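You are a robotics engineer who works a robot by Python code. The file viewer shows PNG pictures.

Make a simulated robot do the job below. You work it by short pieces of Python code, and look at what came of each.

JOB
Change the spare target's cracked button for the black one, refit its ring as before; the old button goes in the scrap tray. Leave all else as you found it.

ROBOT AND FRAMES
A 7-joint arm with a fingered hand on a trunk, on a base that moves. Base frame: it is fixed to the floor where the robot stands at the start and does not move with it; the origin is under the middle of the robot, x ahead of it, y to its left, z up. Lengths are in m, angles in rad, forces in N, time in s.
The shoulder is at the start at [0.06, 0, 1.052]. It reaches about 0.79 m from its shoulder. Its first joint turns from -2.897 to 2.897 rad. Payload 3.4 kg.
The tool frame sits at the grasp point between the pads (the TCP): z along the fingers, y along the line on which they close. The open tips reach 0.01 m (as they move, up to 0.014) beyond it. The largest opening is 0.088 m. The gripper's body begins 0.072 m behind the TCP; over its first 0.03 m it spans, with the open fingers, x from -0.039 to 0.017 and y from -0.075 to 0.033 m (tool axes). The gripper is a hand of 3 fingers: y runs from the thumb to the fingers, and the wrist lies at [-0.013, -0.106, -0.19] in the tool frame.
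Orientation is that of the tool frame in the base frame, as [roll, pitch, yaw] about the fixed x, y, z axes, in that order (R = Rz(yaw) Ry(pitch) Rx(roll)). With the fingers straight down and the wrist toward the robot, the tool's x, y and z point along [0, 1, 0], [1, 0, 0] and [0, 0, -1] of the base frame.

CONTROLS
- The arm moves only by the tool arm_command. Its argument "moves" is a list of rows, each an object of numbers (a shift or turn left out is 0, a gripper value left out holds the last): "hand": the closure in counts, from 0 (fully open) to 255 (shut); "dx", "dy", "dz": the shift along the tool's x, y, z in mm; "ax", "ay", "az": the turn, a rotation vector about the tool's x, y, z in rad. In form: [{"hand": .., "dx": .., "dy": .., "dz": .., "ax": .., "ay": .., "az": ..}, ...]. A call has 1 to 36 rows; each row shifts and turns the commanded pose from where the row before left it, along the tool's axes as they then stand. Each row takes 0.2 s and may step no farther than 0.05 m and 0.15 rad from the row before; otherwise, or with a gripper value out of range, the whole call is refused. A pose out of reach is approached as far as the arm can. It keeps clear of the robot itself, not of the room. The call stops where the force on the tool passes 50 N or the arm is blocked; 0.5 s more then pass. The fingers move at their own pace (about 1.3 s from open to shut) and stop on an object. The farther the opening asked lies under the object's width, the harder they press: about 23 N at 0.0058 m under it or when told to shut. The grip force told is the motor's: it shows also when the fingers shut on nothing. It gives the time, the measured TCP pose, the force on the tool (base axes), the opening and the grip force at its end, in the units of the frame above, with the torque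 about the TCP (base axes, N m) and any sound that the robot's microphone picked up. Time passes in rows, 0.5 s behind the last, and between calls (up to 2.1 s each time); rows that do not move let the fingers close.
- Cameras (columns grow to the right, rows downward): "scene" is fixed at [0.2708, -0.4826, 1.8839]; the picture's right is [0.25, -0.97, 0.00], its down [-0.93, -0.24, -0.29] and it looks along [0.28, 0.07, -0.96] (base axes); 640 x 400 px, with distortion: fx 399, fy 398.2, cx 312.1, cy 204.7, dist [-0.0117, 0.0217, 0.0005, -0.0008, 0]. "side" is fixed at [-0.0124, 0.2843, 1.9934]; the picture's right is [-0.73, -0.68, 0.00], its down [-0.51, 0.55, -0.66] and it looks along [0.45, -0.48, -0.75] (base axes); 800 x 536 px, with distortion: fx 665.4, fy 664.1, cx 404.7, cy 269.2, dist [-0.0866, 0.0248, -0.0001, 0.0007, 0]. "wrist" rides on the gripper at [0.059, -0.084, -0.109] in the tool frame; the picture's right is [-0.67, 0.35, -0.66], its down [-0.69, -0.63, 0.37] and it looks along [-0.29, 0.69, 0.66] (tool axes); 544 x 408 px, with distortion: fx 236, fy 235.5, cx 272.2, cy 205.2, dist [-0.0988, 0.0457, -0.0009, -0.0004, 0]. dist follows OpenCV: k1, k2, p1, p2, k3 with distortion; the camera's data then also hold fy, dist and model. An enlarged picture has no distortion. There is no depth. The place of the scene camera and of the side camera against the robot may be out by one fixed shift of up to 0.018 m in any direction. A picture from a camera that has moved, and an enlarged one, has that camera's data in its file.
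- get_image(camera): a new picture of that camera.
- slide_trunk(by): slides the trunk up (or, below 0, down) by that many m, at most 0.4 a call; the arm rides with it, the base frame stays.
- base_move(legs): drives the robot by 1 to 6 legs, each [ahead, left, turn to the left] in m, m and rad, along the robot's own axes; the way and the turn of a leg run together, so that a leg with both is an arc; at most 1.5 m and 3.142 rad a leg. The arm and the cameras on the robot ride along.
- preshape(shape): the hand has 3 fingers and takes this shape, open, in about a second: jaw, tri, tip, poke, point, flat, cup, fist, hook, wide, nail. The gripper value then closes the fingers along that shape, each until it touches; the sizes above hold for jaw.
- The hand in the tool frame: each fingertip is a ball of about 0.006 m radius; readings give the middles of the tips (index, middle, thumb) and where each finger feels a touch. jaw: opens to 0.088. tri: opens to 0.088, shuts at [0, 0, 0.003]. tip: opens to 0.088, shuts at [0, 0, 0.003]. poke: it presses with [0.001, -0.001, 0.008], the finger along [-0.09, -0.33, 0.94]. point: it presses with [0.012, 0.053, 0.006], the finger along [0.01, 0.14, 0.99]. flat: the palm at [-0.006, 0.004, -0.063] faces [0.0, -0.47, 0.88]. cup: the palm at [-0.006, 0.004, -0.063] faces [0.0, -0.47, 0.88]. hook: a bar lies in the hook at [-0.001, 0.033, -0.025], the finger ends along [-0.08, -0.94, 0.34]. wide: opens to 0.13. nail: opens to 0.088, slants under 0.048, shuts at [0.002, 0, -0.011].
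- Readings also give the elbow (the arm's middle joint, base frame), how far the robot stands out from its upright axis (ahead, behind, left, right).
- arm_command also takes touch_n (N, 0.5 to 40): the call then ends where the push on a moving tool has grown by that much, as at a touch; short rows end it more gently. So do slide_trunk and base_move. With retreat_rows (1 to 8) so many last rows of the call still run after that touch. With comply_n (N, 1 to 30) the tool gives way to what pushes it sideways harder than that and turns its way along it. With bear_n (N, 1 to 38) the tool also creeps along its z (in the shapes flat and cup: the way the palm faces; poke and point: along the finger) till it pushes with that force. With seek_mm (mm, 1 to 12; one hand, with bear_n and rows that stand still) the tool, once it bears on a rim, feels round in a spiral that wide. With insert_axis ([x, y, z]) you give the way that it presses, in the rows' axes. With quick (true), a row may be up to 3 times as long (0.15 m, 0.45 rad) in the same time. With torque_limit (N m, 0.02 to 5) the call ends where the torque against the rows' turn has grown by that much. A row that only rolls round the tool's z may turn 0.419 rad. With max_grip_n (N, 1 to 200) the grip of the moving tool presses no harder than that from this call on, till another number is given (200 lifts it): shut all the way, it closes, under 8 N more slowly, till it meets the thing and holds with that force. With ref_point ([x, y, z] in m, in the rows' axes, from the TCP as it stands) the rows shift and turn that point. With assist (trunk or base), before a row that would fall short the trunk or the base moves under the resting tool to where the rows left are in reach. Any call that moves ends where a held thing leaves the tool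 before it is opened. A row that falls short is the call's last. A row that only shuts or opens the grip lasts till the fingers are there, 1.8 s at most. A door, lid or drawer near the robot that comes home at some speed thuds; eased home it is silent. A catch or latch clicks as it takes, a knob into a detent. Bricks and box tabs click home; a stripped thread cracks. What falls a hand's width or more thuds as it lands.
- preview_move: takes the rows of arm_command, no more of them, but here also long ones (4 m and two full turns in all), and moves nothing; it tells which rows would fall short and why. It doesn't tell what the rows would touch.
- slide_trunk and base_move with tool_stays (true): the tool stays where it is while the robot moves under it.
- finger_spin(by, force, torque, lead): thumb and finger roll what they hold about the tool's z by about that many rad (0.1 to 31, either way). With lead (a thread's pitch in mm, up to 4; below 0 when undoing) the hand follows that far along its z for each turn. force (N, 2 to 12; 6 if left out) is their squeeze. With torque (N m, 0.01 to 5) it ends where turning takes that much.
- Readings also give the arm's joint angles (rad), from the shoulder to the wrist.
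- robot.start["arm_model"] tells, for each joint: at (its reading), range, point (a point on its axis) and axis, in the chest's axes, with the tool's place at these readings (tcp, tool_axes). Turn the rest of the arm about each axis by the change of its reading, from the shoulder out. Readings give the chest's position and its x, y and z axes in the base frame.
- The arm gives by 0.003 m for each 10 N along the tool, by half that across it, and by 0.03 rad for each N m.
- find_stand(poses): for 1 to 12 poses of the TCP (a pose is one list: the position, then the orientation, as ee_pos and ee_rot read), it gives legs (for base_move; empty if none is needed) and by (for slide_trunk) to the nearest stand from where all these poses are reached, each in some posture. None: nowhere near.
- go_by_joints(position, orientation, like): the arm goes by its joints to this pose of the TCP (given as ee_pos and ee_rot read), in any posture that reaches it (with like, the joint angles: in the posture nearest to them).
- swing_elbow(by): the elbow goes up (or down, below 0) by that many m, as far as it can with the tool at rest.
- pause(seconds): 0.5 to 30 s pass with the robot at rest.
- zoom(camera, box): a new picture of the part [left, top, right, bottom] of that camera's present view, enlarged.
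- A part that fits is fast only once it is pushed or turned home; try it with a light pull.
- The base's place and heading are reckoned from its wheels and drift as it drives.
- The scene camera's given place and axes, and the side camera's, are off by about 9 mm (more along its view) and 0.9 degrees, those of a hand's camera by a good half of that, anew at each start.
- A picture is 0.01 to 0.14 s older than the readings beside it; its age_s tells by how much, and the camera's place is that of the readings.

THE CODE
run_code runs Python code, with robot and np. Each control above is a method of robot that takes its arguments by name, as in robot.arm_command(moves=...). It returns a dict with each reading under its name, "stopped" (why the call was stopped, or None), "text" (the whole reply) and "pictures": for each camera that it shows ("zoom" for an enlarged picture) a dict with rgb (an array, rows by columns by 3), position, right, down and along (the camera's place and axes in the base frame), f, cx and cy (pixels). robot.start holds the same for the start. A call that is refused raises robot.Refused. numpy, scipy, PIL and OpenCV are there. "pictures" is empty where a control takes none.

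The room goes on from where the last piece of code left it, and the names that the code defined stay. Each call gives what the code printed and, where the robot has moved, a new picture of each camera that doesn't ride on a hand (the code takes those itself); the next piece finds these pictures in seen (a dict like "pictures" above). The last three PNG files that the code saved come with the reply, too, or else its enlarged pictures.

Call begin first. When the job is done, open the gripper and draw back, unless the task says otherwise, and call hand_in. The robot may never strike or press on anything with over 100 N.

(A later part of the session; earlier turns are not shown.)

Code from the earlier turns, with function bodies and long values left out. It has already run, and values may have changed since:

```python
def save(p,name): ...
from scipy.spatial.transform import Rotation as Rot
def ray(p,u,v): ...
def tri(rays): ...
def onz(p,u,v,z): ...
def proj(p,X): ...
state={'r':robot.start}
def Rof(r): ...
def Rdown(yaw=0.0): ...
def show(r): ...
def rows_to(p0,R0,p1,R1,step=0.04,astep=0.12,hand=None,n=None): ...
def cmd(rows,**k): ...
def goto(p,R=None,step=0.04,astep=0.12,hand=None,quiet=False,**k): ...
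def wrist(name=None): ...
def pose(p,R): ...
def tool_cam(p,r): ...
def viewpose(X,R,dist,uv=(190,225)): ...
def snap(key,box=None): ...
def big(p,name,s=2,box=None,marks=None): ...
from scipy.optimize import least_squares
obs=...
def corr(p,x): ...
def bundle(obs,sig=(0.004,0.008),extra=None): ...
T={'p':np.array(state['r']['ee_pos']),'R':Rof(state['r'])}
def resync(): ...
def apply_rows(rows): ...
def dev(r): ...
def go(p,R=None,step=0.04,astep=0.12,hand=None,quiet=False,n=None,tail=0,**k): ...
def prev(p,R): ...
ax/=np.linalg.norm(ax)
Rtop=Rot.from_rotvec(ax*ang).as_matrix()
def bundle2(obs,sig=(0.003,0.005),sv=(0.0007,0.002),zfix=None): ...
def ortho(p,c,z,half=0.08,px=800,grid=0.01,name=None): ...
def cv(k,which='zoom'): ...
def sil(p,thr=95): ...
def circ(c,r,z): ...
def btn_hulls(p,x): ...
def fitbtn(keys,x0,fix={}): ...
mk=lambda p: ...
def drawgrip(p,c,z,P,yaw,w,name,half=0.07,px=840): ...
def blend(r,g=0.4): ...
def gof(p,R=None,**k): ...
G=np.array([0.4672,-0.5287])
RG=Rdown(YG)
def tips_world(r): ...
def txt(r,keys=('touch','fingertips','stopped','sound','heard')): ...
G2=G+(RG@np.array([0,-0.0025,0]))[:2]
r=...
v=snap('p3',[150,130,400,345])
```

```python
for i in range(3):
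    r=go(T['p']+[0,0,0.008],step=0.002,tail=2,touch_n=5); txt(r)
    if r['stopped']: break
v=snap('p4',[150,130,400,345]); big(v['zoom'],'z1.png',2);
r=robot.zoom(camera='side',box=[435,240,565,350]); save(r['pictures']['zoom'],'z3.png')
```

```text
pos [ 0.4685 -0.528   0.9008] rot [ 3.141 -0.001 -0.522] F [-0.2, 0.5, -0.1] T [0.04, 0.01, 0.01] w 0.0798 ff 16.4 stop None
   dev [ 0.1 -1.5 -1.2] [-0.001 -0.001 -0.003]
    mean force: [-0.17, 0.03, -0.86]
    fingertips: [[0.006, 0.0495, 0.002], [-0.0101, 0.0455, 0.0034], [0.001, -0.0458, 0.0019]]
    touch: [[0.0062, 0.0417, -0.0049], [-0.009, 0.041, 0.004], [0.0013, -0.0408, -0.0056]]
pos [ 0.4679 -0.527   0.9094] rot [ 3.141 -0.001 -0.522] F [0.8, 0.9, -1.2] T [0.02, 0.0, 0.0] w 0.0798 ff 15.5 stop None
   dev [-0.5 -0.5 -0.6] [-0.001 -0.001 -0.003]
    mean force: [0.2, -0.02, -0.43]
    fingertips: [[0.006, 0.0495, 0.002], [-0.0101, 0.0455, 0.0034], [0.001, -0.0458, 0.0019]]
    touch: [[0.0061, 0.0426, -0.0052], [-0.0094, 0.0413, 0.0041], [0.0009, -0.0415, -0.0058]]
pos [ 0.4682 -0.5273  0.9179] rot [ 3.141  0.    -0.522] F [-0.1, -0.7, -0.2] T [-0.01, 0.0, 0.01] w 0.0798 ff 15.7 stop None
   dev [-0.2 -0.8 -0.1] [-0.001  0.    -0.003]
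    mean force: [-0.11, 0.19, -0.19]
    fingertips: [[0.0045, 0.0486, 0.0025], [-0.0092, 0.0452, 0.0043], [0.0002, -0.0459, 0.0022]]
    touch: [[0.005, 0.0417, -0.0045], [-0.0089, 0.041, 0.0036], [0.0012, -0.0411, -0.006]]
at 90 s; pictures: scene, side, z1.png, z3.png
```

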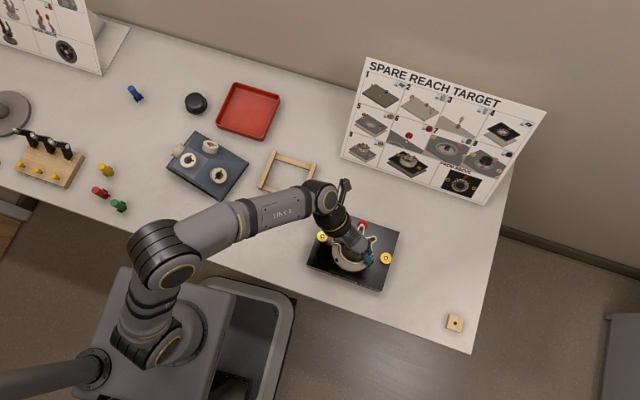

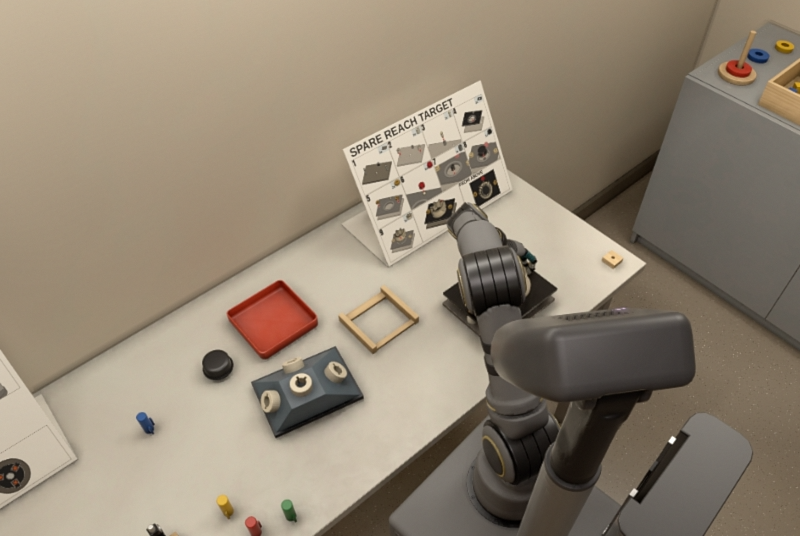

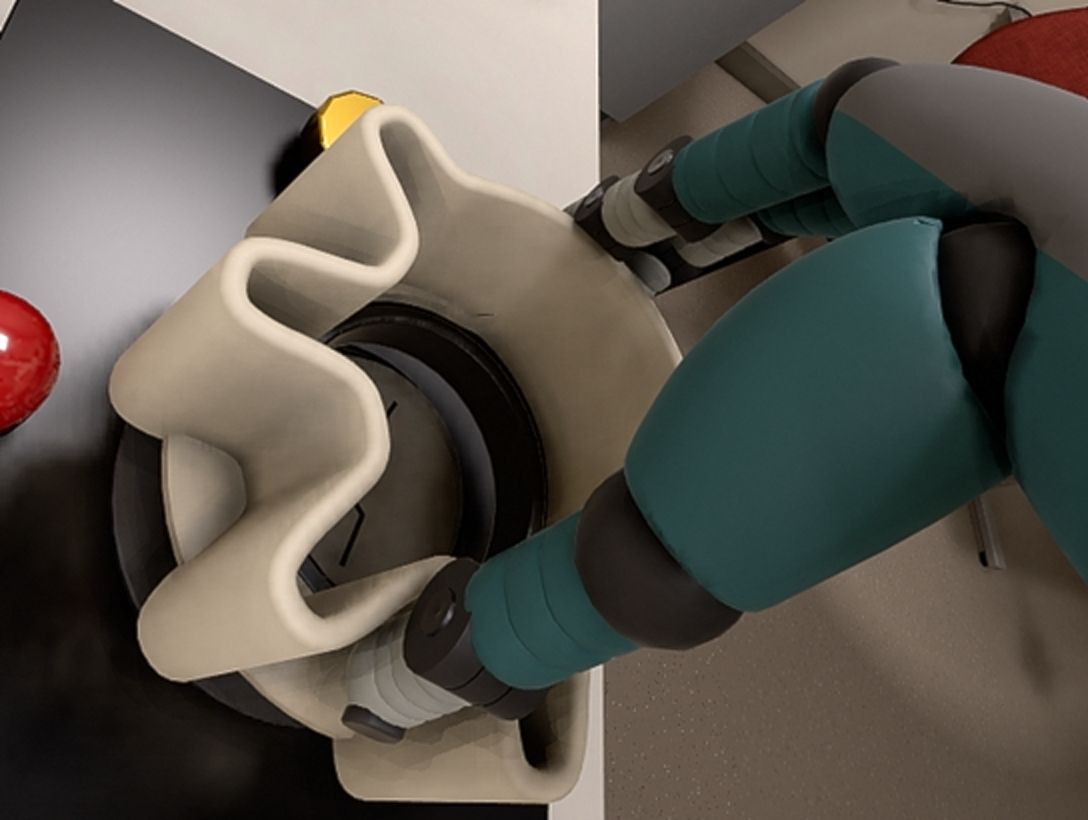

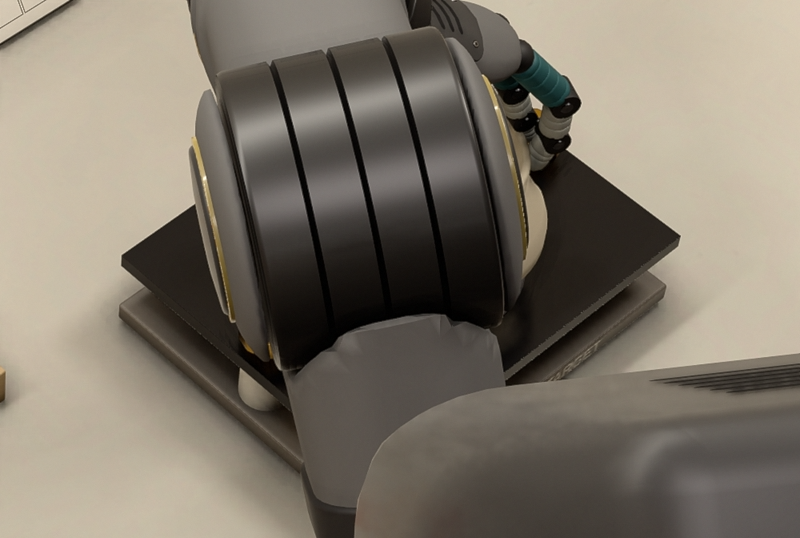

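```python
r=go([T['p'][0],T['p'][1],0.96],step=0.005,touch_n=5); txt(r)
v=snap('p5',[150,130,400,345])
RS=np.array([0.47,-0.295])
r=go([RS[0],RS[1],0.96],step=0.015); txt(r)
v=snap('p6',[150,130,400,345]); big(v['zoom'],'z1.png',2);
r=robot.zoom(camera='side',box=[360,270,490,380]); save(r['pictures']['zoom'],'z2.png')
r=robot.zoom(camera='scene',box=[295,200,410,300]); save(r['pictures']['zoom'],'z3.png'); A2=r['pictures']['zoom']
```

```text
pos [ 0.4678 -0.5272  0.9592] rot [ 3.141 -0.001 -0.523] F [-0.2, -0.1, -0.9] T [-0.03, -0.01, 0.02] w 0.0798 ff 15.5 stop None
   dev [-0.6 -0.7 -0.8] [-0.001 -0.001 -0.004]
    fingertips: [[0.0059, 0.0492, 0.0018], [-0.0092, 0.0452, 0.0043], [0.0002, -0.0459, 0.0022]]
    touch: [[0.0056, 0.0426, -0.0052], [-0.0081, 0.0427, 0.0044], [0.0001, -0.0415, -0.0057]]
pos [ 0.4706 -0.2958  0.9602] rot [ 3.141 -0.001 -0.522] F [-0.3, 0.4, -0.1] T [0.03, 0.01, 0.01] w 0.081 ff 16.4 stop None
   dev [ 0.6 -0.8  0.2] [-0.001 -0.001 -0.003]
    fingertips: [[0.0057, 0.0498, 0.0018], [-0.0102, 0.0451, 0.0049], [0.0001, -0.0446, 0.0028]]
    touch: [[0.0062, 0.0427, -0.0037], [-0.0083, 0.0421, 0.0039], [0.0014, -0.0399, -0.0062]]
at 96 s; pictures: scene, side, z1.png, z2.png, z3.png
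```

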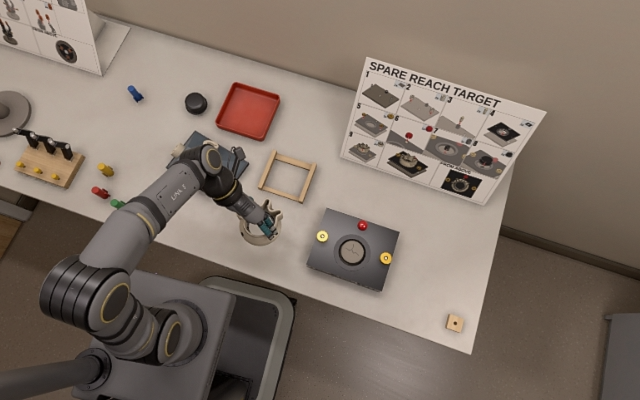

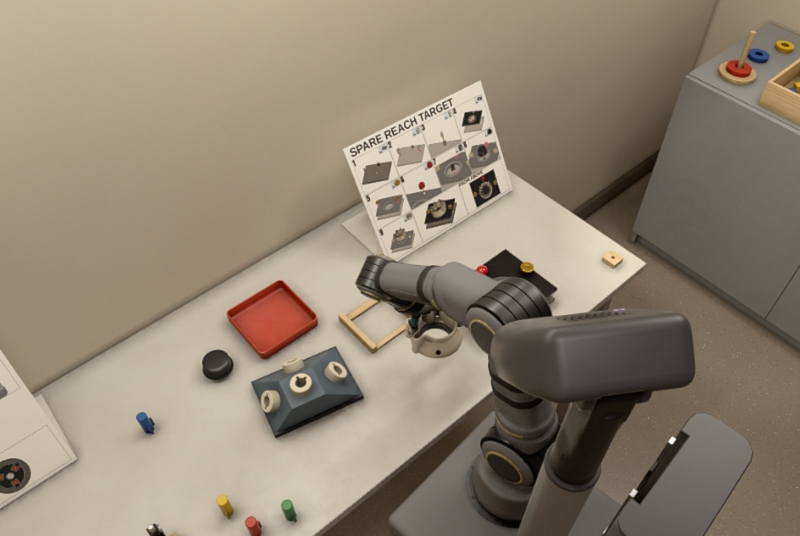

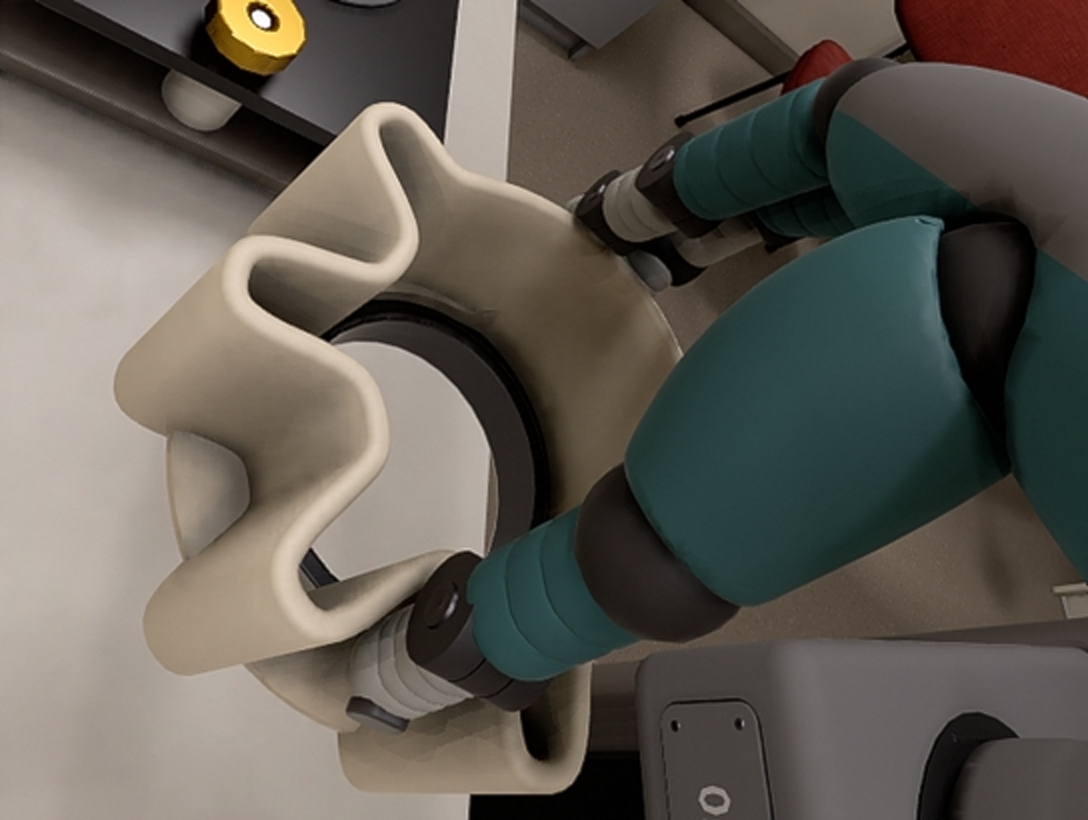

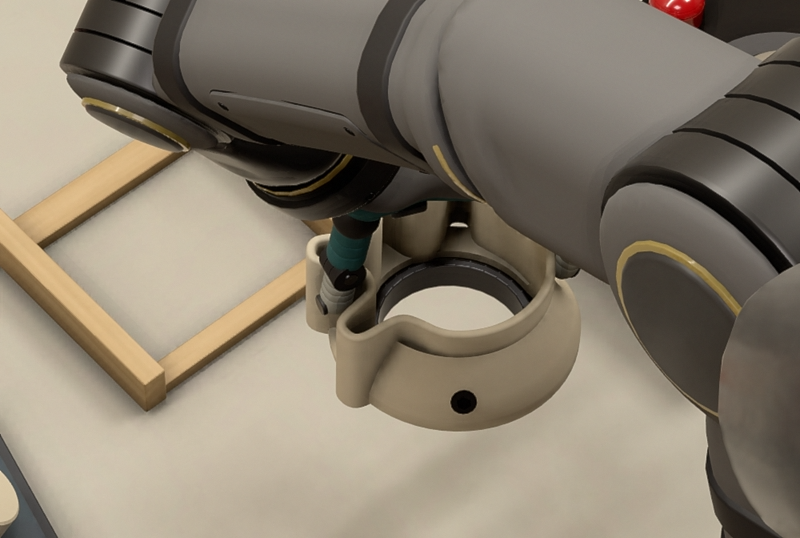

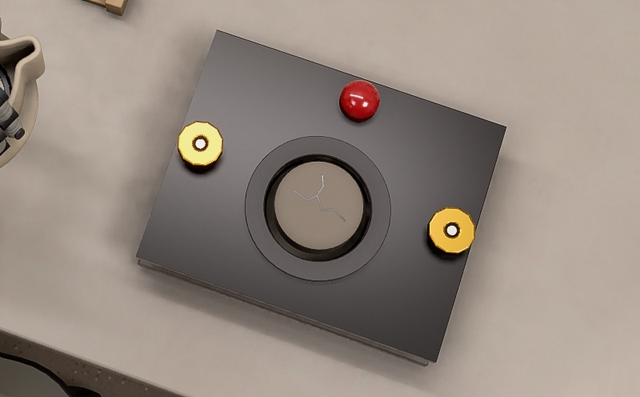

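```python
r=go([RS[0],RS[1],0.875],step=0.012,touch_n=4); txt(r)
r=go([RS[0],RS[1],0.83],step=0.0015,touch_n=2.5); 
v=snap('q1',[150,130,400,345]); big(v['zoom'],'z1.png',2);
```

```text
pos [ 0.4687 -0.2957  0.8758] rot [ 3.141 -0.001 -0.522] F [0.2, 0.6, -1.0] T [0.01, -0.02, -0.03] w 0.0802 ff 16.5 stop None
   dev [-1.3 -0.7  0.8] [-0.001 -0.001 -0.003]
    fingertips: [[0.005, 0.0486, 0.0013], [-0.0102, 0.0451, 0.0049], [0.0001, -0.0446, 0.0028]]
    touch: [[0.0062, 0.0426, -0.0036], [-0.0092, 0.042, 0.0035], [0.0012, -0.0402, -0.0064]]
!! clock: 103.7
ee_pos: [0.4698, -0.2948, 0.8505]
ee_rot: [3.139, -0.001, -0.522]
force: [0.9, -0.4, 1.0]
torque: [-0.01, 0.02, 0.02]
grip_width: 0.0797
finger_force: 15.8
shape: jaw
fingertips: [[0.0042, 0.0494, 0.002], [-0.0102, 0.0451, 0.0049], [0.0011, -0.0454, 0.0014]]
touch: [[0.0043, 0.0433, -0.0038], [-0.0081, 0.042, 0.0044], [0.001, -0.0404, -0.0061]]
joint angles: [-0.08, 0.401, -0.18, 2.152, -0.627, 0.991, 2.456]
elbow: [0.3115, -0.1627, 1.2756]
joints allow a turn about the tool's z of: [2.269, -0.873]
trunk travel left (down, up): [-0.524, 0.066]
robot x, y, heading: [0.1217, -0.1685, 0.001]
stands out: [0.473, 0.261, 0.263, 0.263]
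chest position: [0.119, -0.1692, 1.0512]
chest axes: [[1.0, 0.0003, 0.0003], [-0.0003, 1.0, -0.0005], [-0.0003, 0.0005, 1.0]]
stopped in row 19: the force on the tool changed by as much as was asked; the commanded pose now lies on the row's line, as far along as the tool got
pos [ 0.4698 -0.2948  0.8505] rot [ 3.139 -0.001 -0.522] F [0.9, -0.4, 1.0] T [-0.01, 0.02, 0.02] w 0.0797 ff 15.8 stop stopped in row 19: the force on the tool changed by as much as was asked; the commanded pose now lies on the row's line, as far along as the tool got
   dev [0. 0. 0.] [0. 0. 0.]
at 104 s; pictures: scene, side, z1.png
```

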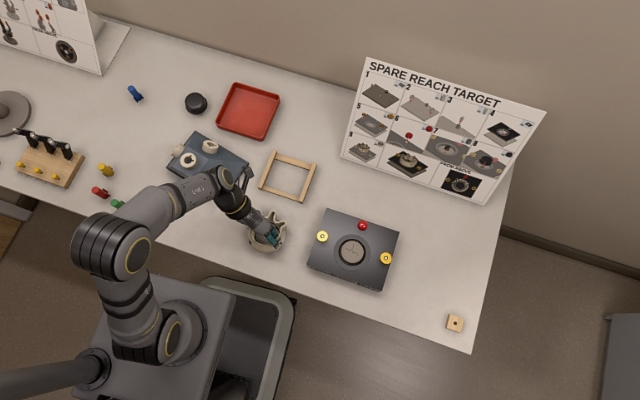

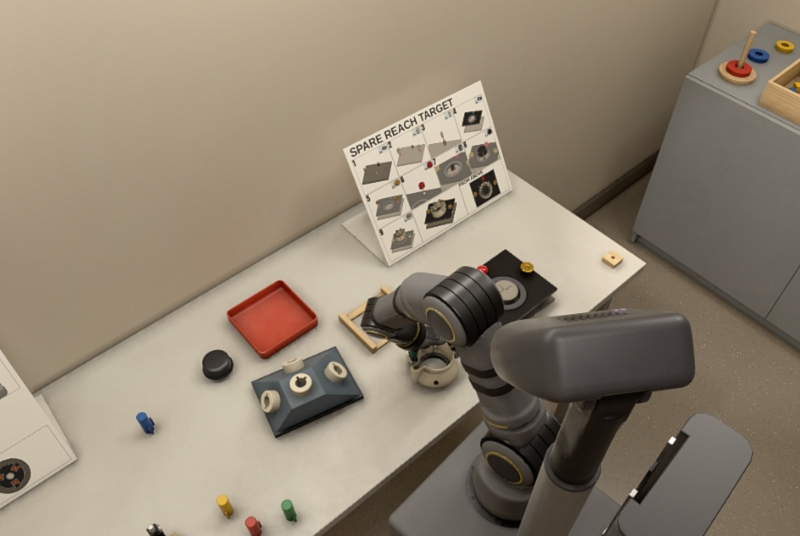

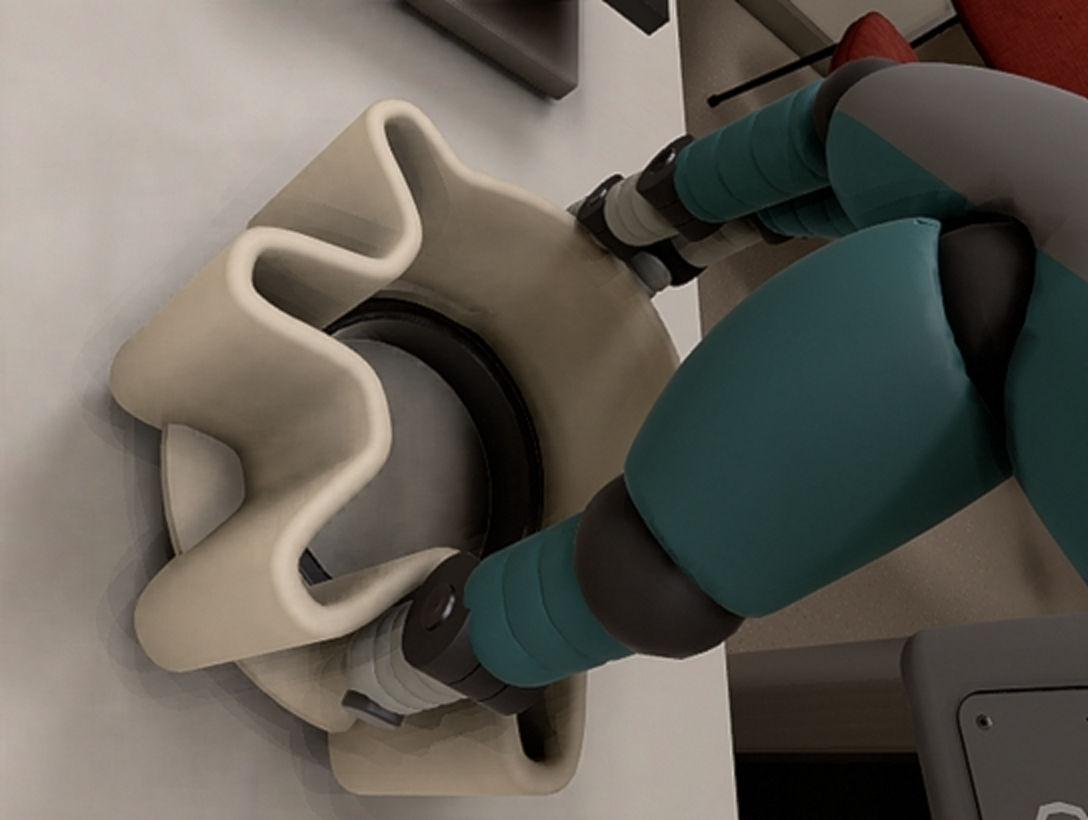

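```python
Prest=T['p'].copy()
r=cmd([dict(hand=0)]+[dict(dx=0)]*2); show(r); txt(r)
r=go(T['p']+[0,0,0.024],step=0.003); txt(r)
v=snap('q2',[150,130,400,345]); big(v['zoom'],'z1.png',2);
r=gof([RS[0],RS[1],0.97],RG,step=0.025)
```

```text
pos [ 0.4708 -0.2949  0.8511] rot [-3.141 -0.001 -0.522] F [0.2, 1.2, 0.8] T [-0.01, 0.0, 0.05] w 0.0833 ff 0.0 stop None
    mean force: [-0.12, 0.12, 0.4]
    fingertips: [[0.0045, 0.0509, 0.0016], [-0.0101, 0.0475, 0.003], [0.001, -0.0504, 0.0002]]
pos [ 0.4702 -0.2968  0.875 ] rot [ 3.141 -0.001 -0.522] F [0.7, 0.4, 0.1] T [0.01, 0.0, 0.04] w 0.085 ff 0.0 stop None
   dev [ 0.4 -2.   0.5] [ 0.002 -0.001  0.   ]
    fingertips: [[0.0063, 0.0487, 0.0024], [-0.0105, 0.0487, 0.0025], [0.0005, -0.0496, 0.0008]]
pos [ 0.4702 -0.2942  0.9712] rot [-3.141 -0.001 -0.522] F [0.1, 0.2, -1.2] T [0.01, -0.01, 0.0] w 0.085 ff 0.0 stop None
   dev [0.2 0.8 1.2] [ 0.    -0.001 -0.003]
at 110 s; pictures: scene, side, z1.png
```

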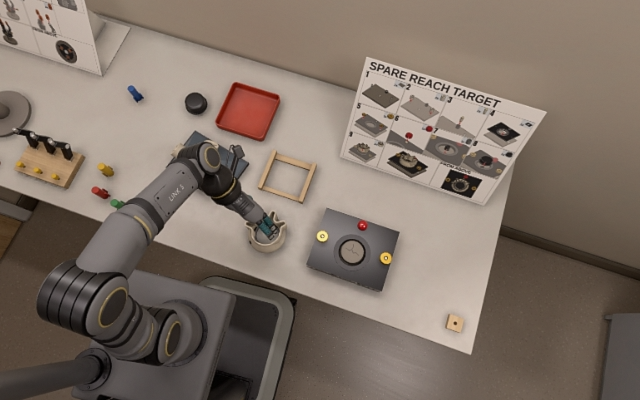

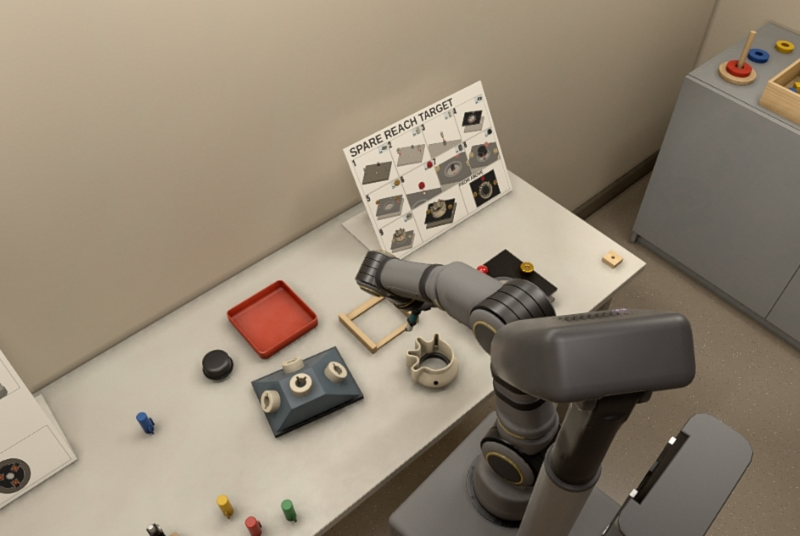

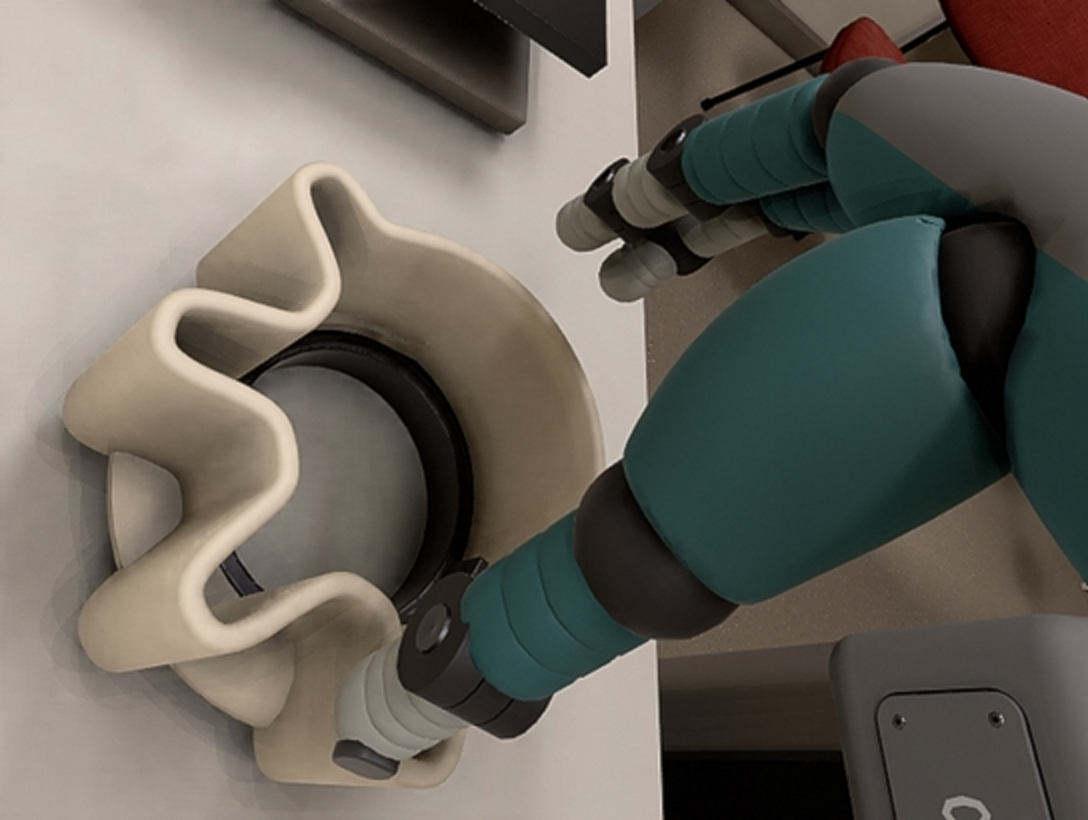

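```python
C2=np.array([0.4684,-0.5275,0.855])
r=gof([0.46,-0.47,0.99],Rdown(-1.4))
plan=[('r1',Rdown(-0.8)@Rot.from_rotvec(-ax*0.4).as_matrix(),0.25),('r2',Rdown(-0.8)@Rtop,0.24),('r3',Rdown(-0.1),0.22)]
for k,R,d in plan:
    P=viewpose(C2,R,d,(180,235)); t=prev(P,R); print(k,P,t)
    if t.startswith('every') and P[2]>0.93:
        r=gof(P,R); v=snap(k,[60,140,310,335]); big(v['zoom'],f'v{k}.png',2)
```

```text
pos [ 0.4594 -0.4714  0.9911] rot [-3.139 -0.003  0.176] F [-0.1, 0.3, 0.0] T [-0.03, 0.02, -0.01] w 0.085 ff 0.0 stop None
   dev [-0.6 -1.4  1.1] [ 0.003 -0.003  0.005]
r1 [ 0.4023 -0.4939  0.9509] every row is in reach
pos [ 0.4021 -0.4951  0.9487] rot [2.758 0.082 0.757] F [0.2, -0.7, 0.3] T [0.01, 0.0, -0.04] w 0.085 ff 0.1 stop None
   dev [-0.2 -1.2 -2.2] [0.009 0.001 0.003]
r2 [ 0.4519 -0.576   0.9549] would fall short: row 4, 5, 6, 7, 8 (row 4: joint 3, 5 at its end (1 is at the shoulder); short by 0.005 m and 0.035 rad; another posture of the arm reaches the last pose; with assist the robot looks for a place from which the rows are in reach)
r3 [ 0.4492 -0.5624  0.9411] every row is in reach
pos [ 0.4494 -0.564   0.9406] rot [-3.138  0.003  1.467] F [-0.1, -0.1, 0.5] T [0.0, -0.03, 0.02] w 0.085 ff 0.1 stop None
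   dev [ 0.2 -1.6 -0.5] [-0.003  0.004 -0.004]
at 115 s; pictures: scene, side, vr1.png, vr3.png
```

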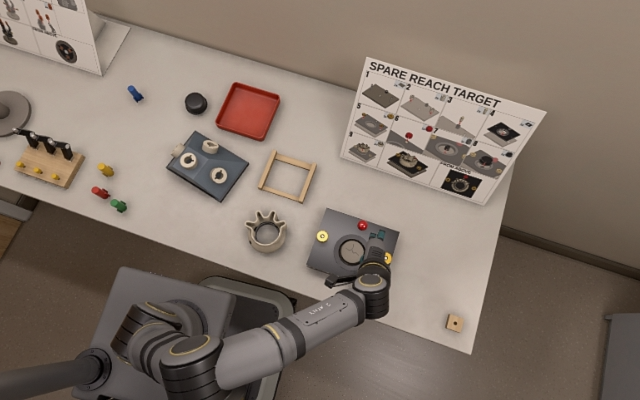

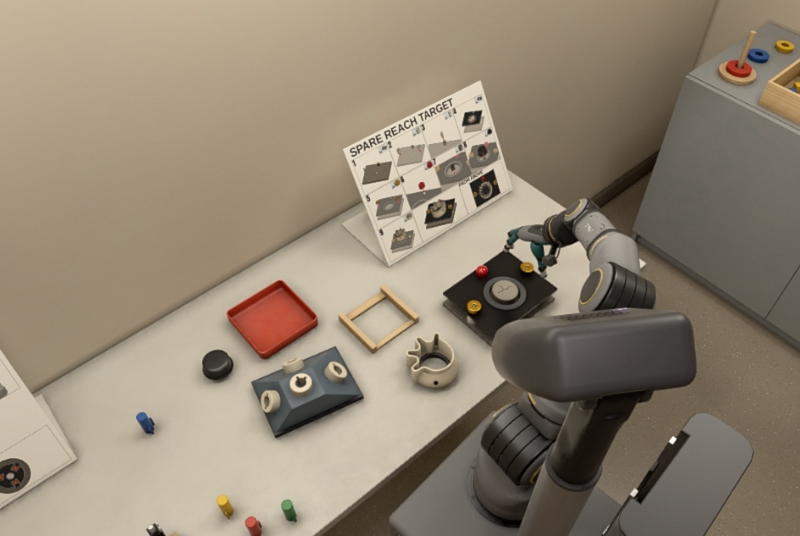

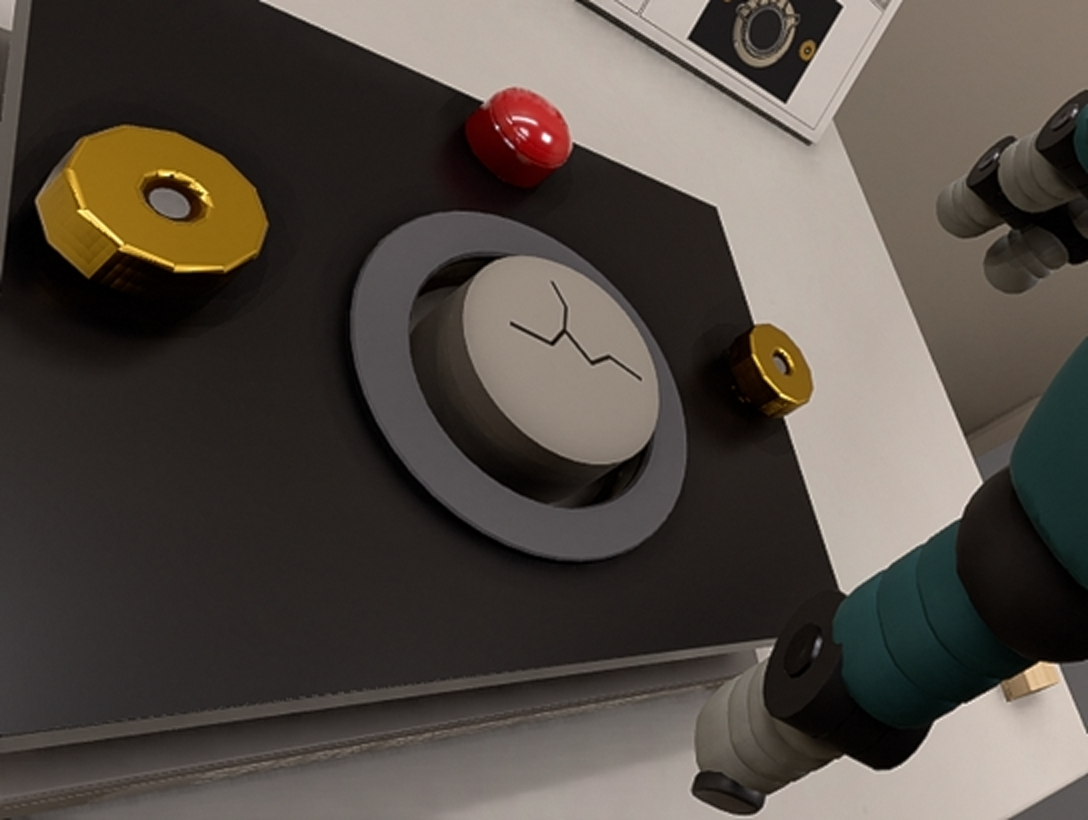

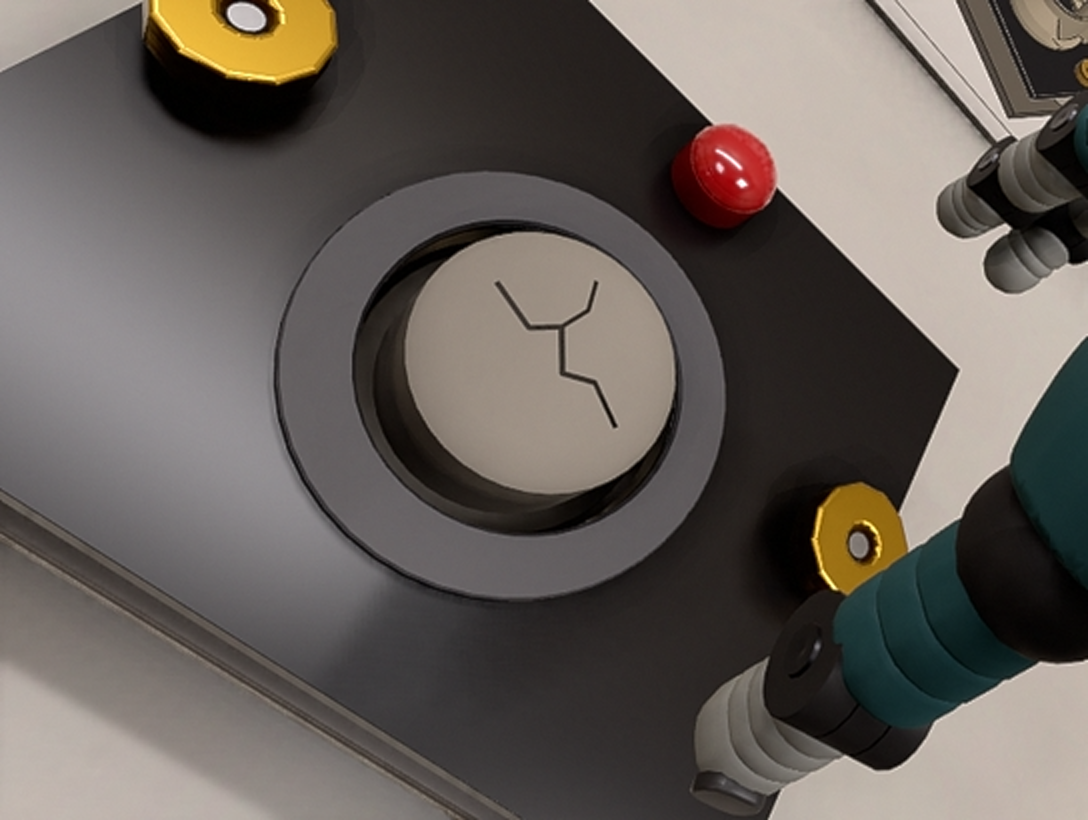

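```python
print(state['r']['joint angles'],state['r']['elbow'])
h2=lambda u,v:((u+.5)/2-.5,(v+.5)/2-.5)
obs['r1']=dict(nutL=h2(171,204),nutR=h2(781,364),j=h2(566,331),e1=h2(511,323),e2=h2(553,282),e3=h2(641,380),BR=h2(717,206))
obs['r3']=dict(nutL=h2(246,16),nutR=h2(859,545),j=h2(562,326),e1=h2(497,282),e2=h2(596,282),e3=h2(615,427),BR=h2(958,370))
obsB={k:dict(o) for k,o in obs.items()}
for k in ['r1','r3']:
    for n in ['j','e1','e2','e3']: obsB[k][n+'b']=obsB[k].pop(n)
mx,pts=bundle2(obsB)
for n in pts: print(n,pts[n])
def fitcirc(data,x0,zfix=None):
    def res(x):
        out=[]
        for k,uvs in data.items():
            q=cv(k)
            for uv in uvs:
                P=onz(q,*uv,x[2] if zfix is None else zfix); out.append((np.hypot(*(P[:2]-x[:2]))-x[3])*1000)
        return np.array(out)
    s=least_squares(res,x0,x_scale=0.001); 
    if zfix is not None: s.x[2]=zfix
    print(s.x,'rms mm',np.sqrt(np.mean(s.fun**2)).round(2)); return s.x
H=lambda L:[h2(*a) for a in L]
print('collar outer');fitcirc({'r1':H([(352,320),(460,211),(686,440),(580,560),(440,499),(380,243),(600,275)]),'r3':H([(278,370),(485,171),(725,400),(520,598),(340,525),(640,224),(330,243),(670,540)])},[0.468,-0.527,0.85,0.047])
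print('hole');hole=fitcirc({'r1':H([(410,330),(480,253),(570,507),(480,468),(430,275),(630,490)]),'r3':H([(352,365),(510,220),(530,535),(400,480),(400,262),(630,497)])},[0.468,-0.527,0.85,0.033])
print('top');fitcirc({'r1':H([(463,320),(525,256),(659,395),(600,464),(520,430),(600,287)]),'r3':H([(405,350),(530,232),(675,375),(555,494),(450,450),(630,269),(445,264),(640,459)])},[0.468,-0.527,0.86,0.028])
```

```text
[-1.391, -0.585, -2.402, 1.663, -2.882, -0.703, 1.904] [0.1711, -0.3364, 1.2562]
rms 0.5517037249416262 mount [-0.0003  0.0037 -0.0009 -0.007   0.0042 -0.003 ] sd [0.0013 0.001  0.0021 0.0035 0.0033 0.0035] pt sd [0.0005 0.0005 0.0013]
BL [ 0.5698 -0.4344  0.8486]
BR [ 0.5518 -0.6369  0.8486]
FR [ 0.3898 -0.6228  0.8473]
e1 [ 0.472  -0.5093  0.8654]
e1b [ 0.4726 -0.5094  0.8641]
e2 [ 0.4867 -0.5257  0.8644]
e2b [ 0.4868 -0.5257  0.8642]
e3 [ 0.4614 -0.546   0.8644]
e3b [ 0.4612 -0.5465  0.864 ]
hole [ 0.4319 -0.4939  0.8691]
j [ 0.4725 -0.5251  0.8646]
jb [ 0.4728 -0.5253  0.8643]
nutL [ 0.4876 -0.4434  0.8634]
nutR [ 0.4722 -0.6141  0.8638]
t1 [ 0.4753 -0.4709  0.896 ]
t2 [ 0.5133 -0.4917  0.896 ]
t3 [ 0.5243 -0.5324  0.8986]
t4 [ 0.5037 -0.572   0.8958]
collar outer
[ 0.4683 -0.5285  0.8505  0.048 ] rms mm 0.32
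hole
[ 0.4676 -0.5278  0.8518  0.0354] rms mm 0.19
top
[ 0.468  -0.5281  0.8607  0.0289] rms mm 0.26
at 115 s; pictures: none, as the robot has not moved
```

```python
print(prev([0.43,-0.52,1.06],T['R']))
r=go([0.43,-0.52,1.06]); print(r['joint angles'])
YB=0.3; RB=Rdown(YB)
ps=pose([0.43,-0.50,1.06],RB)
try:
    r=robot.go_by_joints(position=ps[:3],orientation=ps[3:],like=[1.03,0.4,-0.265,1.4,0.813,1.377,-1.744]); state['r']=r; print(r['text'])
    T['p']=np.array(ps[:3]);T['R']=RB.copy(); print(dev(r))
except robot.Refused as e: print(e)
```

```text
every row is in reach
pos [ 0.4299 -0.5192  1.0595] rot [3.136 0.003 1.471] F [-0.1, -0.2, 0.1] T [-0.01, -0.04, 0.01] w 0.085 ff 0.1 stop None
   dev [-0.1  0.8 -0.5] [-0.002 -0.007  0.002]
[-1.185, -0.22, -2.267, 1.707, -2.686, -0.979, 1.922]
clock: 122.6
ee_pos: [0.4311, -0.5008, 1.0593]
ee_rot: [-3.14, 0.004, 1.868]
force: [-0.6, 0.3, 0.5]
torque: [0.0, 0.01, -0.02]
grip_width: 0.085
finger_force: 0.1
shape: jaw
fingertips: [[0.0063, 0.0487, 0.0024], [-0.0102, 0.0499, 0.0026], [0.0005, -0.0496, 0.0008]]
joint angles: [0.951, 0.25, -0.271, 1.585, 0.731, 1.34, -1.695]
elbow: [0.2282, -0.252, 1.2955]
trunk travel left (down, up): [-0.524, 0.066]
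robot x, y, heading: [0.1217, -0.1685, 0.001]
stands out: [0.377, 0.261, 0.263, 0.419]
chest position: [0.119, -0.1684, 1.0512]
chest axes: [[1.0, 0.0003, 0.0006], [-0.0003, 1.0, 0.0001], [-0.0006, -0.0001, 1.0]]
(array([ 1.1, -0.8, -0.7]), array([-0.0043,  0.0003, -0.0028]))
at 123 s; pictures: scene, side
```

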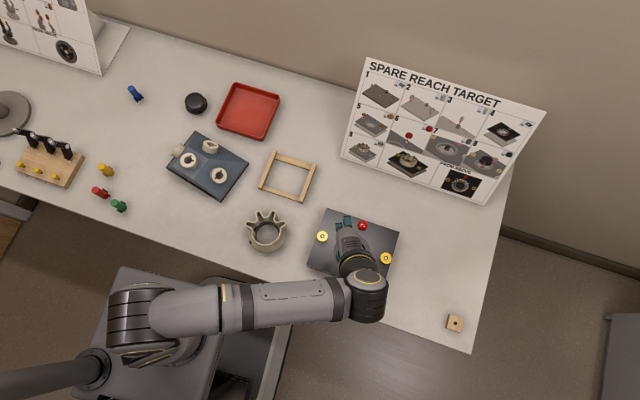

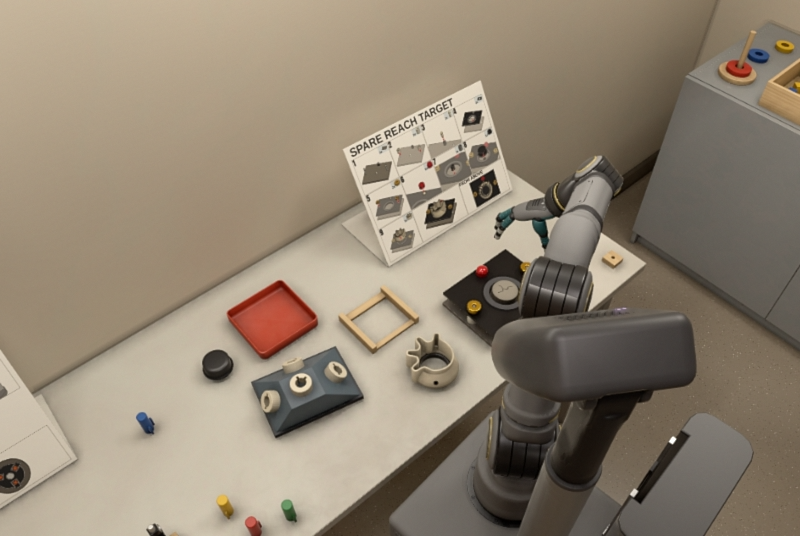

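```python
CH=np.array([0.468,-0.528])
for h in [45,65,85,95,50]:
    r=cmd([dict(hand=h)]*2); print(h,r['grip_width'],r['fingertips'])
GB=CH+(RB@np.array([0.001,0,0]))[:2]
r=gof([GB[0],GB[1],0.95],RB)
r=gof([GB[0],GB[1],0.91],RB,step=0.02)
r=gof([GB[0],GB[1],0.885],RB,step=0.01); txt(r)
v=snap('s1',[150,130,400,345]); q=cv('s1'); tw=tips_world(r)
dn=np.vstack([tw-[0,0,d] for d in np.linspace(0,0.023,4)])
big(v['zoom'],'z1.png',2,marks=[(proj(q,dn),(255,0,0)),(proj(q,circ(CH,0.0289,0.8607)),(0,255,0)),(proj(q,circ(CH,0.048,0.851)),(0,0,255))]);
```

```text
45 0.0728 [[0.0047, 0.0419, 0.0041], [-0.0096, 0.0419, 0.0032], [0.0002, -0.0436, 0.0028]]
65 0.066 [[0.0055, 0.0384, 0.0042], [-0.0089, 0.039, 0.0029], [-0.0003, -0.0394, 0.0026]]
85 0.0602 [[0.0054, 0.0359, 0.004], [-0.0087, 0.0354, 0.0033], [-0.0003, -0.0349, 0.0027]]
95 0.0562 [[0.0047, 0.0334, 0.0039], [-0.0089, 0.0328, 0.0046], [-0.0001, -0.0336, 0.0033]]
50 0.0721 [[0.0056, 0.0413, 0.0035], [-0.0087, 0.0403, 0.0046], [0.0002, -0.0427, 0.0029]]
pos [ 0.4658 -0.5286  0.9487] rot [-3.138  0.003  1.868] F [0.0, 0.3, -0.1] T [0.0, 0.02, 0.0] w 0.0721 ff 0.0 stop None
   dev [-1.9 -1.6 -1.3] [-0.004  0.003 -0.003]
pos [ 0.4688 -0.5278  0.9108] rot [-3.138  0.003  1.868] F [-0.1, -0.3, -0.7] T [0.03, 0.02, 0.01] w 0.0721 ff 0.0 stop None
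   dev [ 1.1 -0.8  0.8] [-0.004  0.003 -0.003]
pos [ 0.468  -0.5266  0.8862] rot [3.135 0.001 1.871] F [0.4, 1.0, 0.2] T [0.03, -0.01, 0.03] w 0.0721 ff 0.1 stop None
   dev [0.3 0.4 1.2] [ 0.001 -0.007  0.   ]
    fingertips: [[0.0056, 0.0413, 0.0035], [-0.0087, 0.0403, 0.0046], [0.0002, -0.0427, 0.0029]]
at 130 s; pictures: scene, side, z1.png
```

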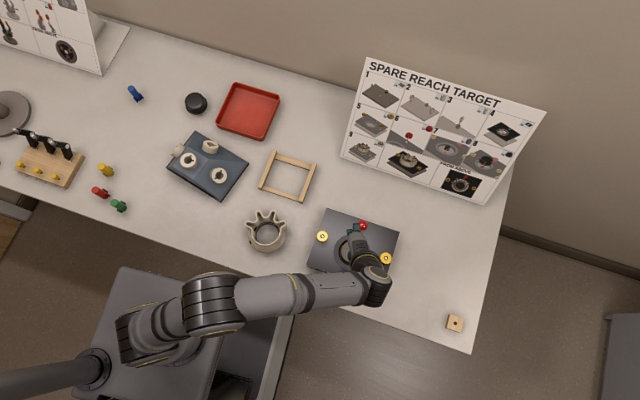

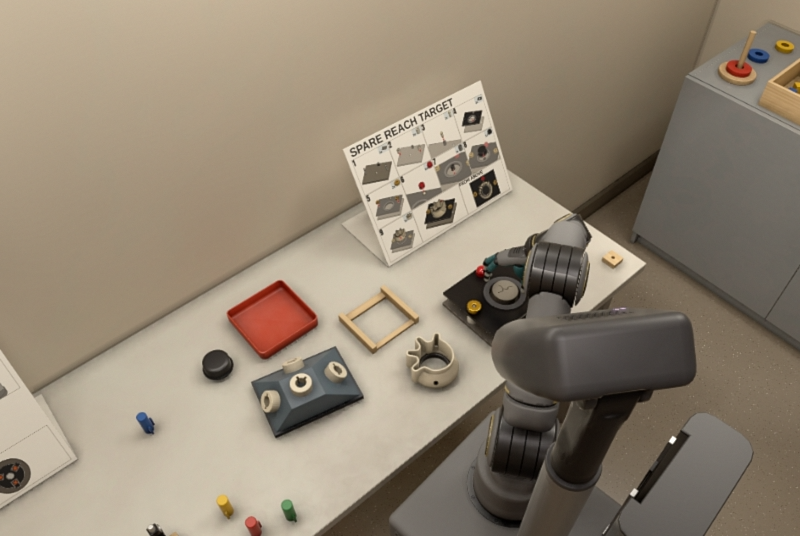

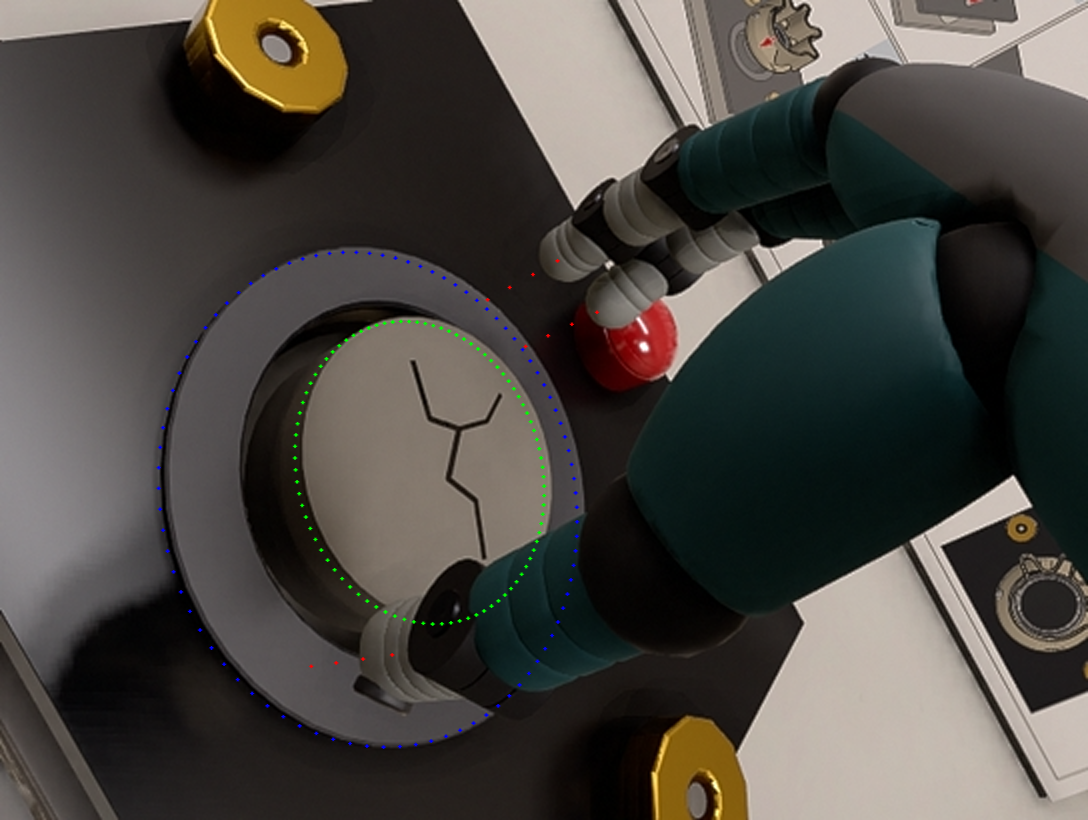

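```python
def touchdown(zmin,step=0.001,f=2.5,**k):
    p0=T['p'].copy(); p1=np.array([p0[0],p0[1],zmin])
    rows=rows_to(p0,T['R'],p1,T['R'],step)
    assert len(rows)<=36
    r=cmd(rows,touch_n=f,**k)
    if r['stopped']: T['p']=np.array([p0[0],p0[1],r['ee_pos'][2]])
    else: apply_rows(rows)
    show(r); txt(r); return r
r=touchdown(0.856,step=0.0012)
v=snap('s2',[150,130,400,345]); big(v['zoom'],'z1.png',2);
```

```text
pos [ 0.469  -0.5261  0.8599] rot [3.135 0.003 1.871] F [0.2, -0.1, 12.2] T [0.0, 0.04, -0.02] w 0.0722 ff 0.2 stop None
    fingertips: [[0.0048, 0.0429, 0.0042], [-0.009, 0.042, 0.0029], [-0.0005, -0.042, 0.0025]]
    touch: [-, [-0.0067, 0.0419, 0.0092], [-0.0017, -0.0478, 0.0086]]
at 136 s; pictures: scene, side, z1.png
```

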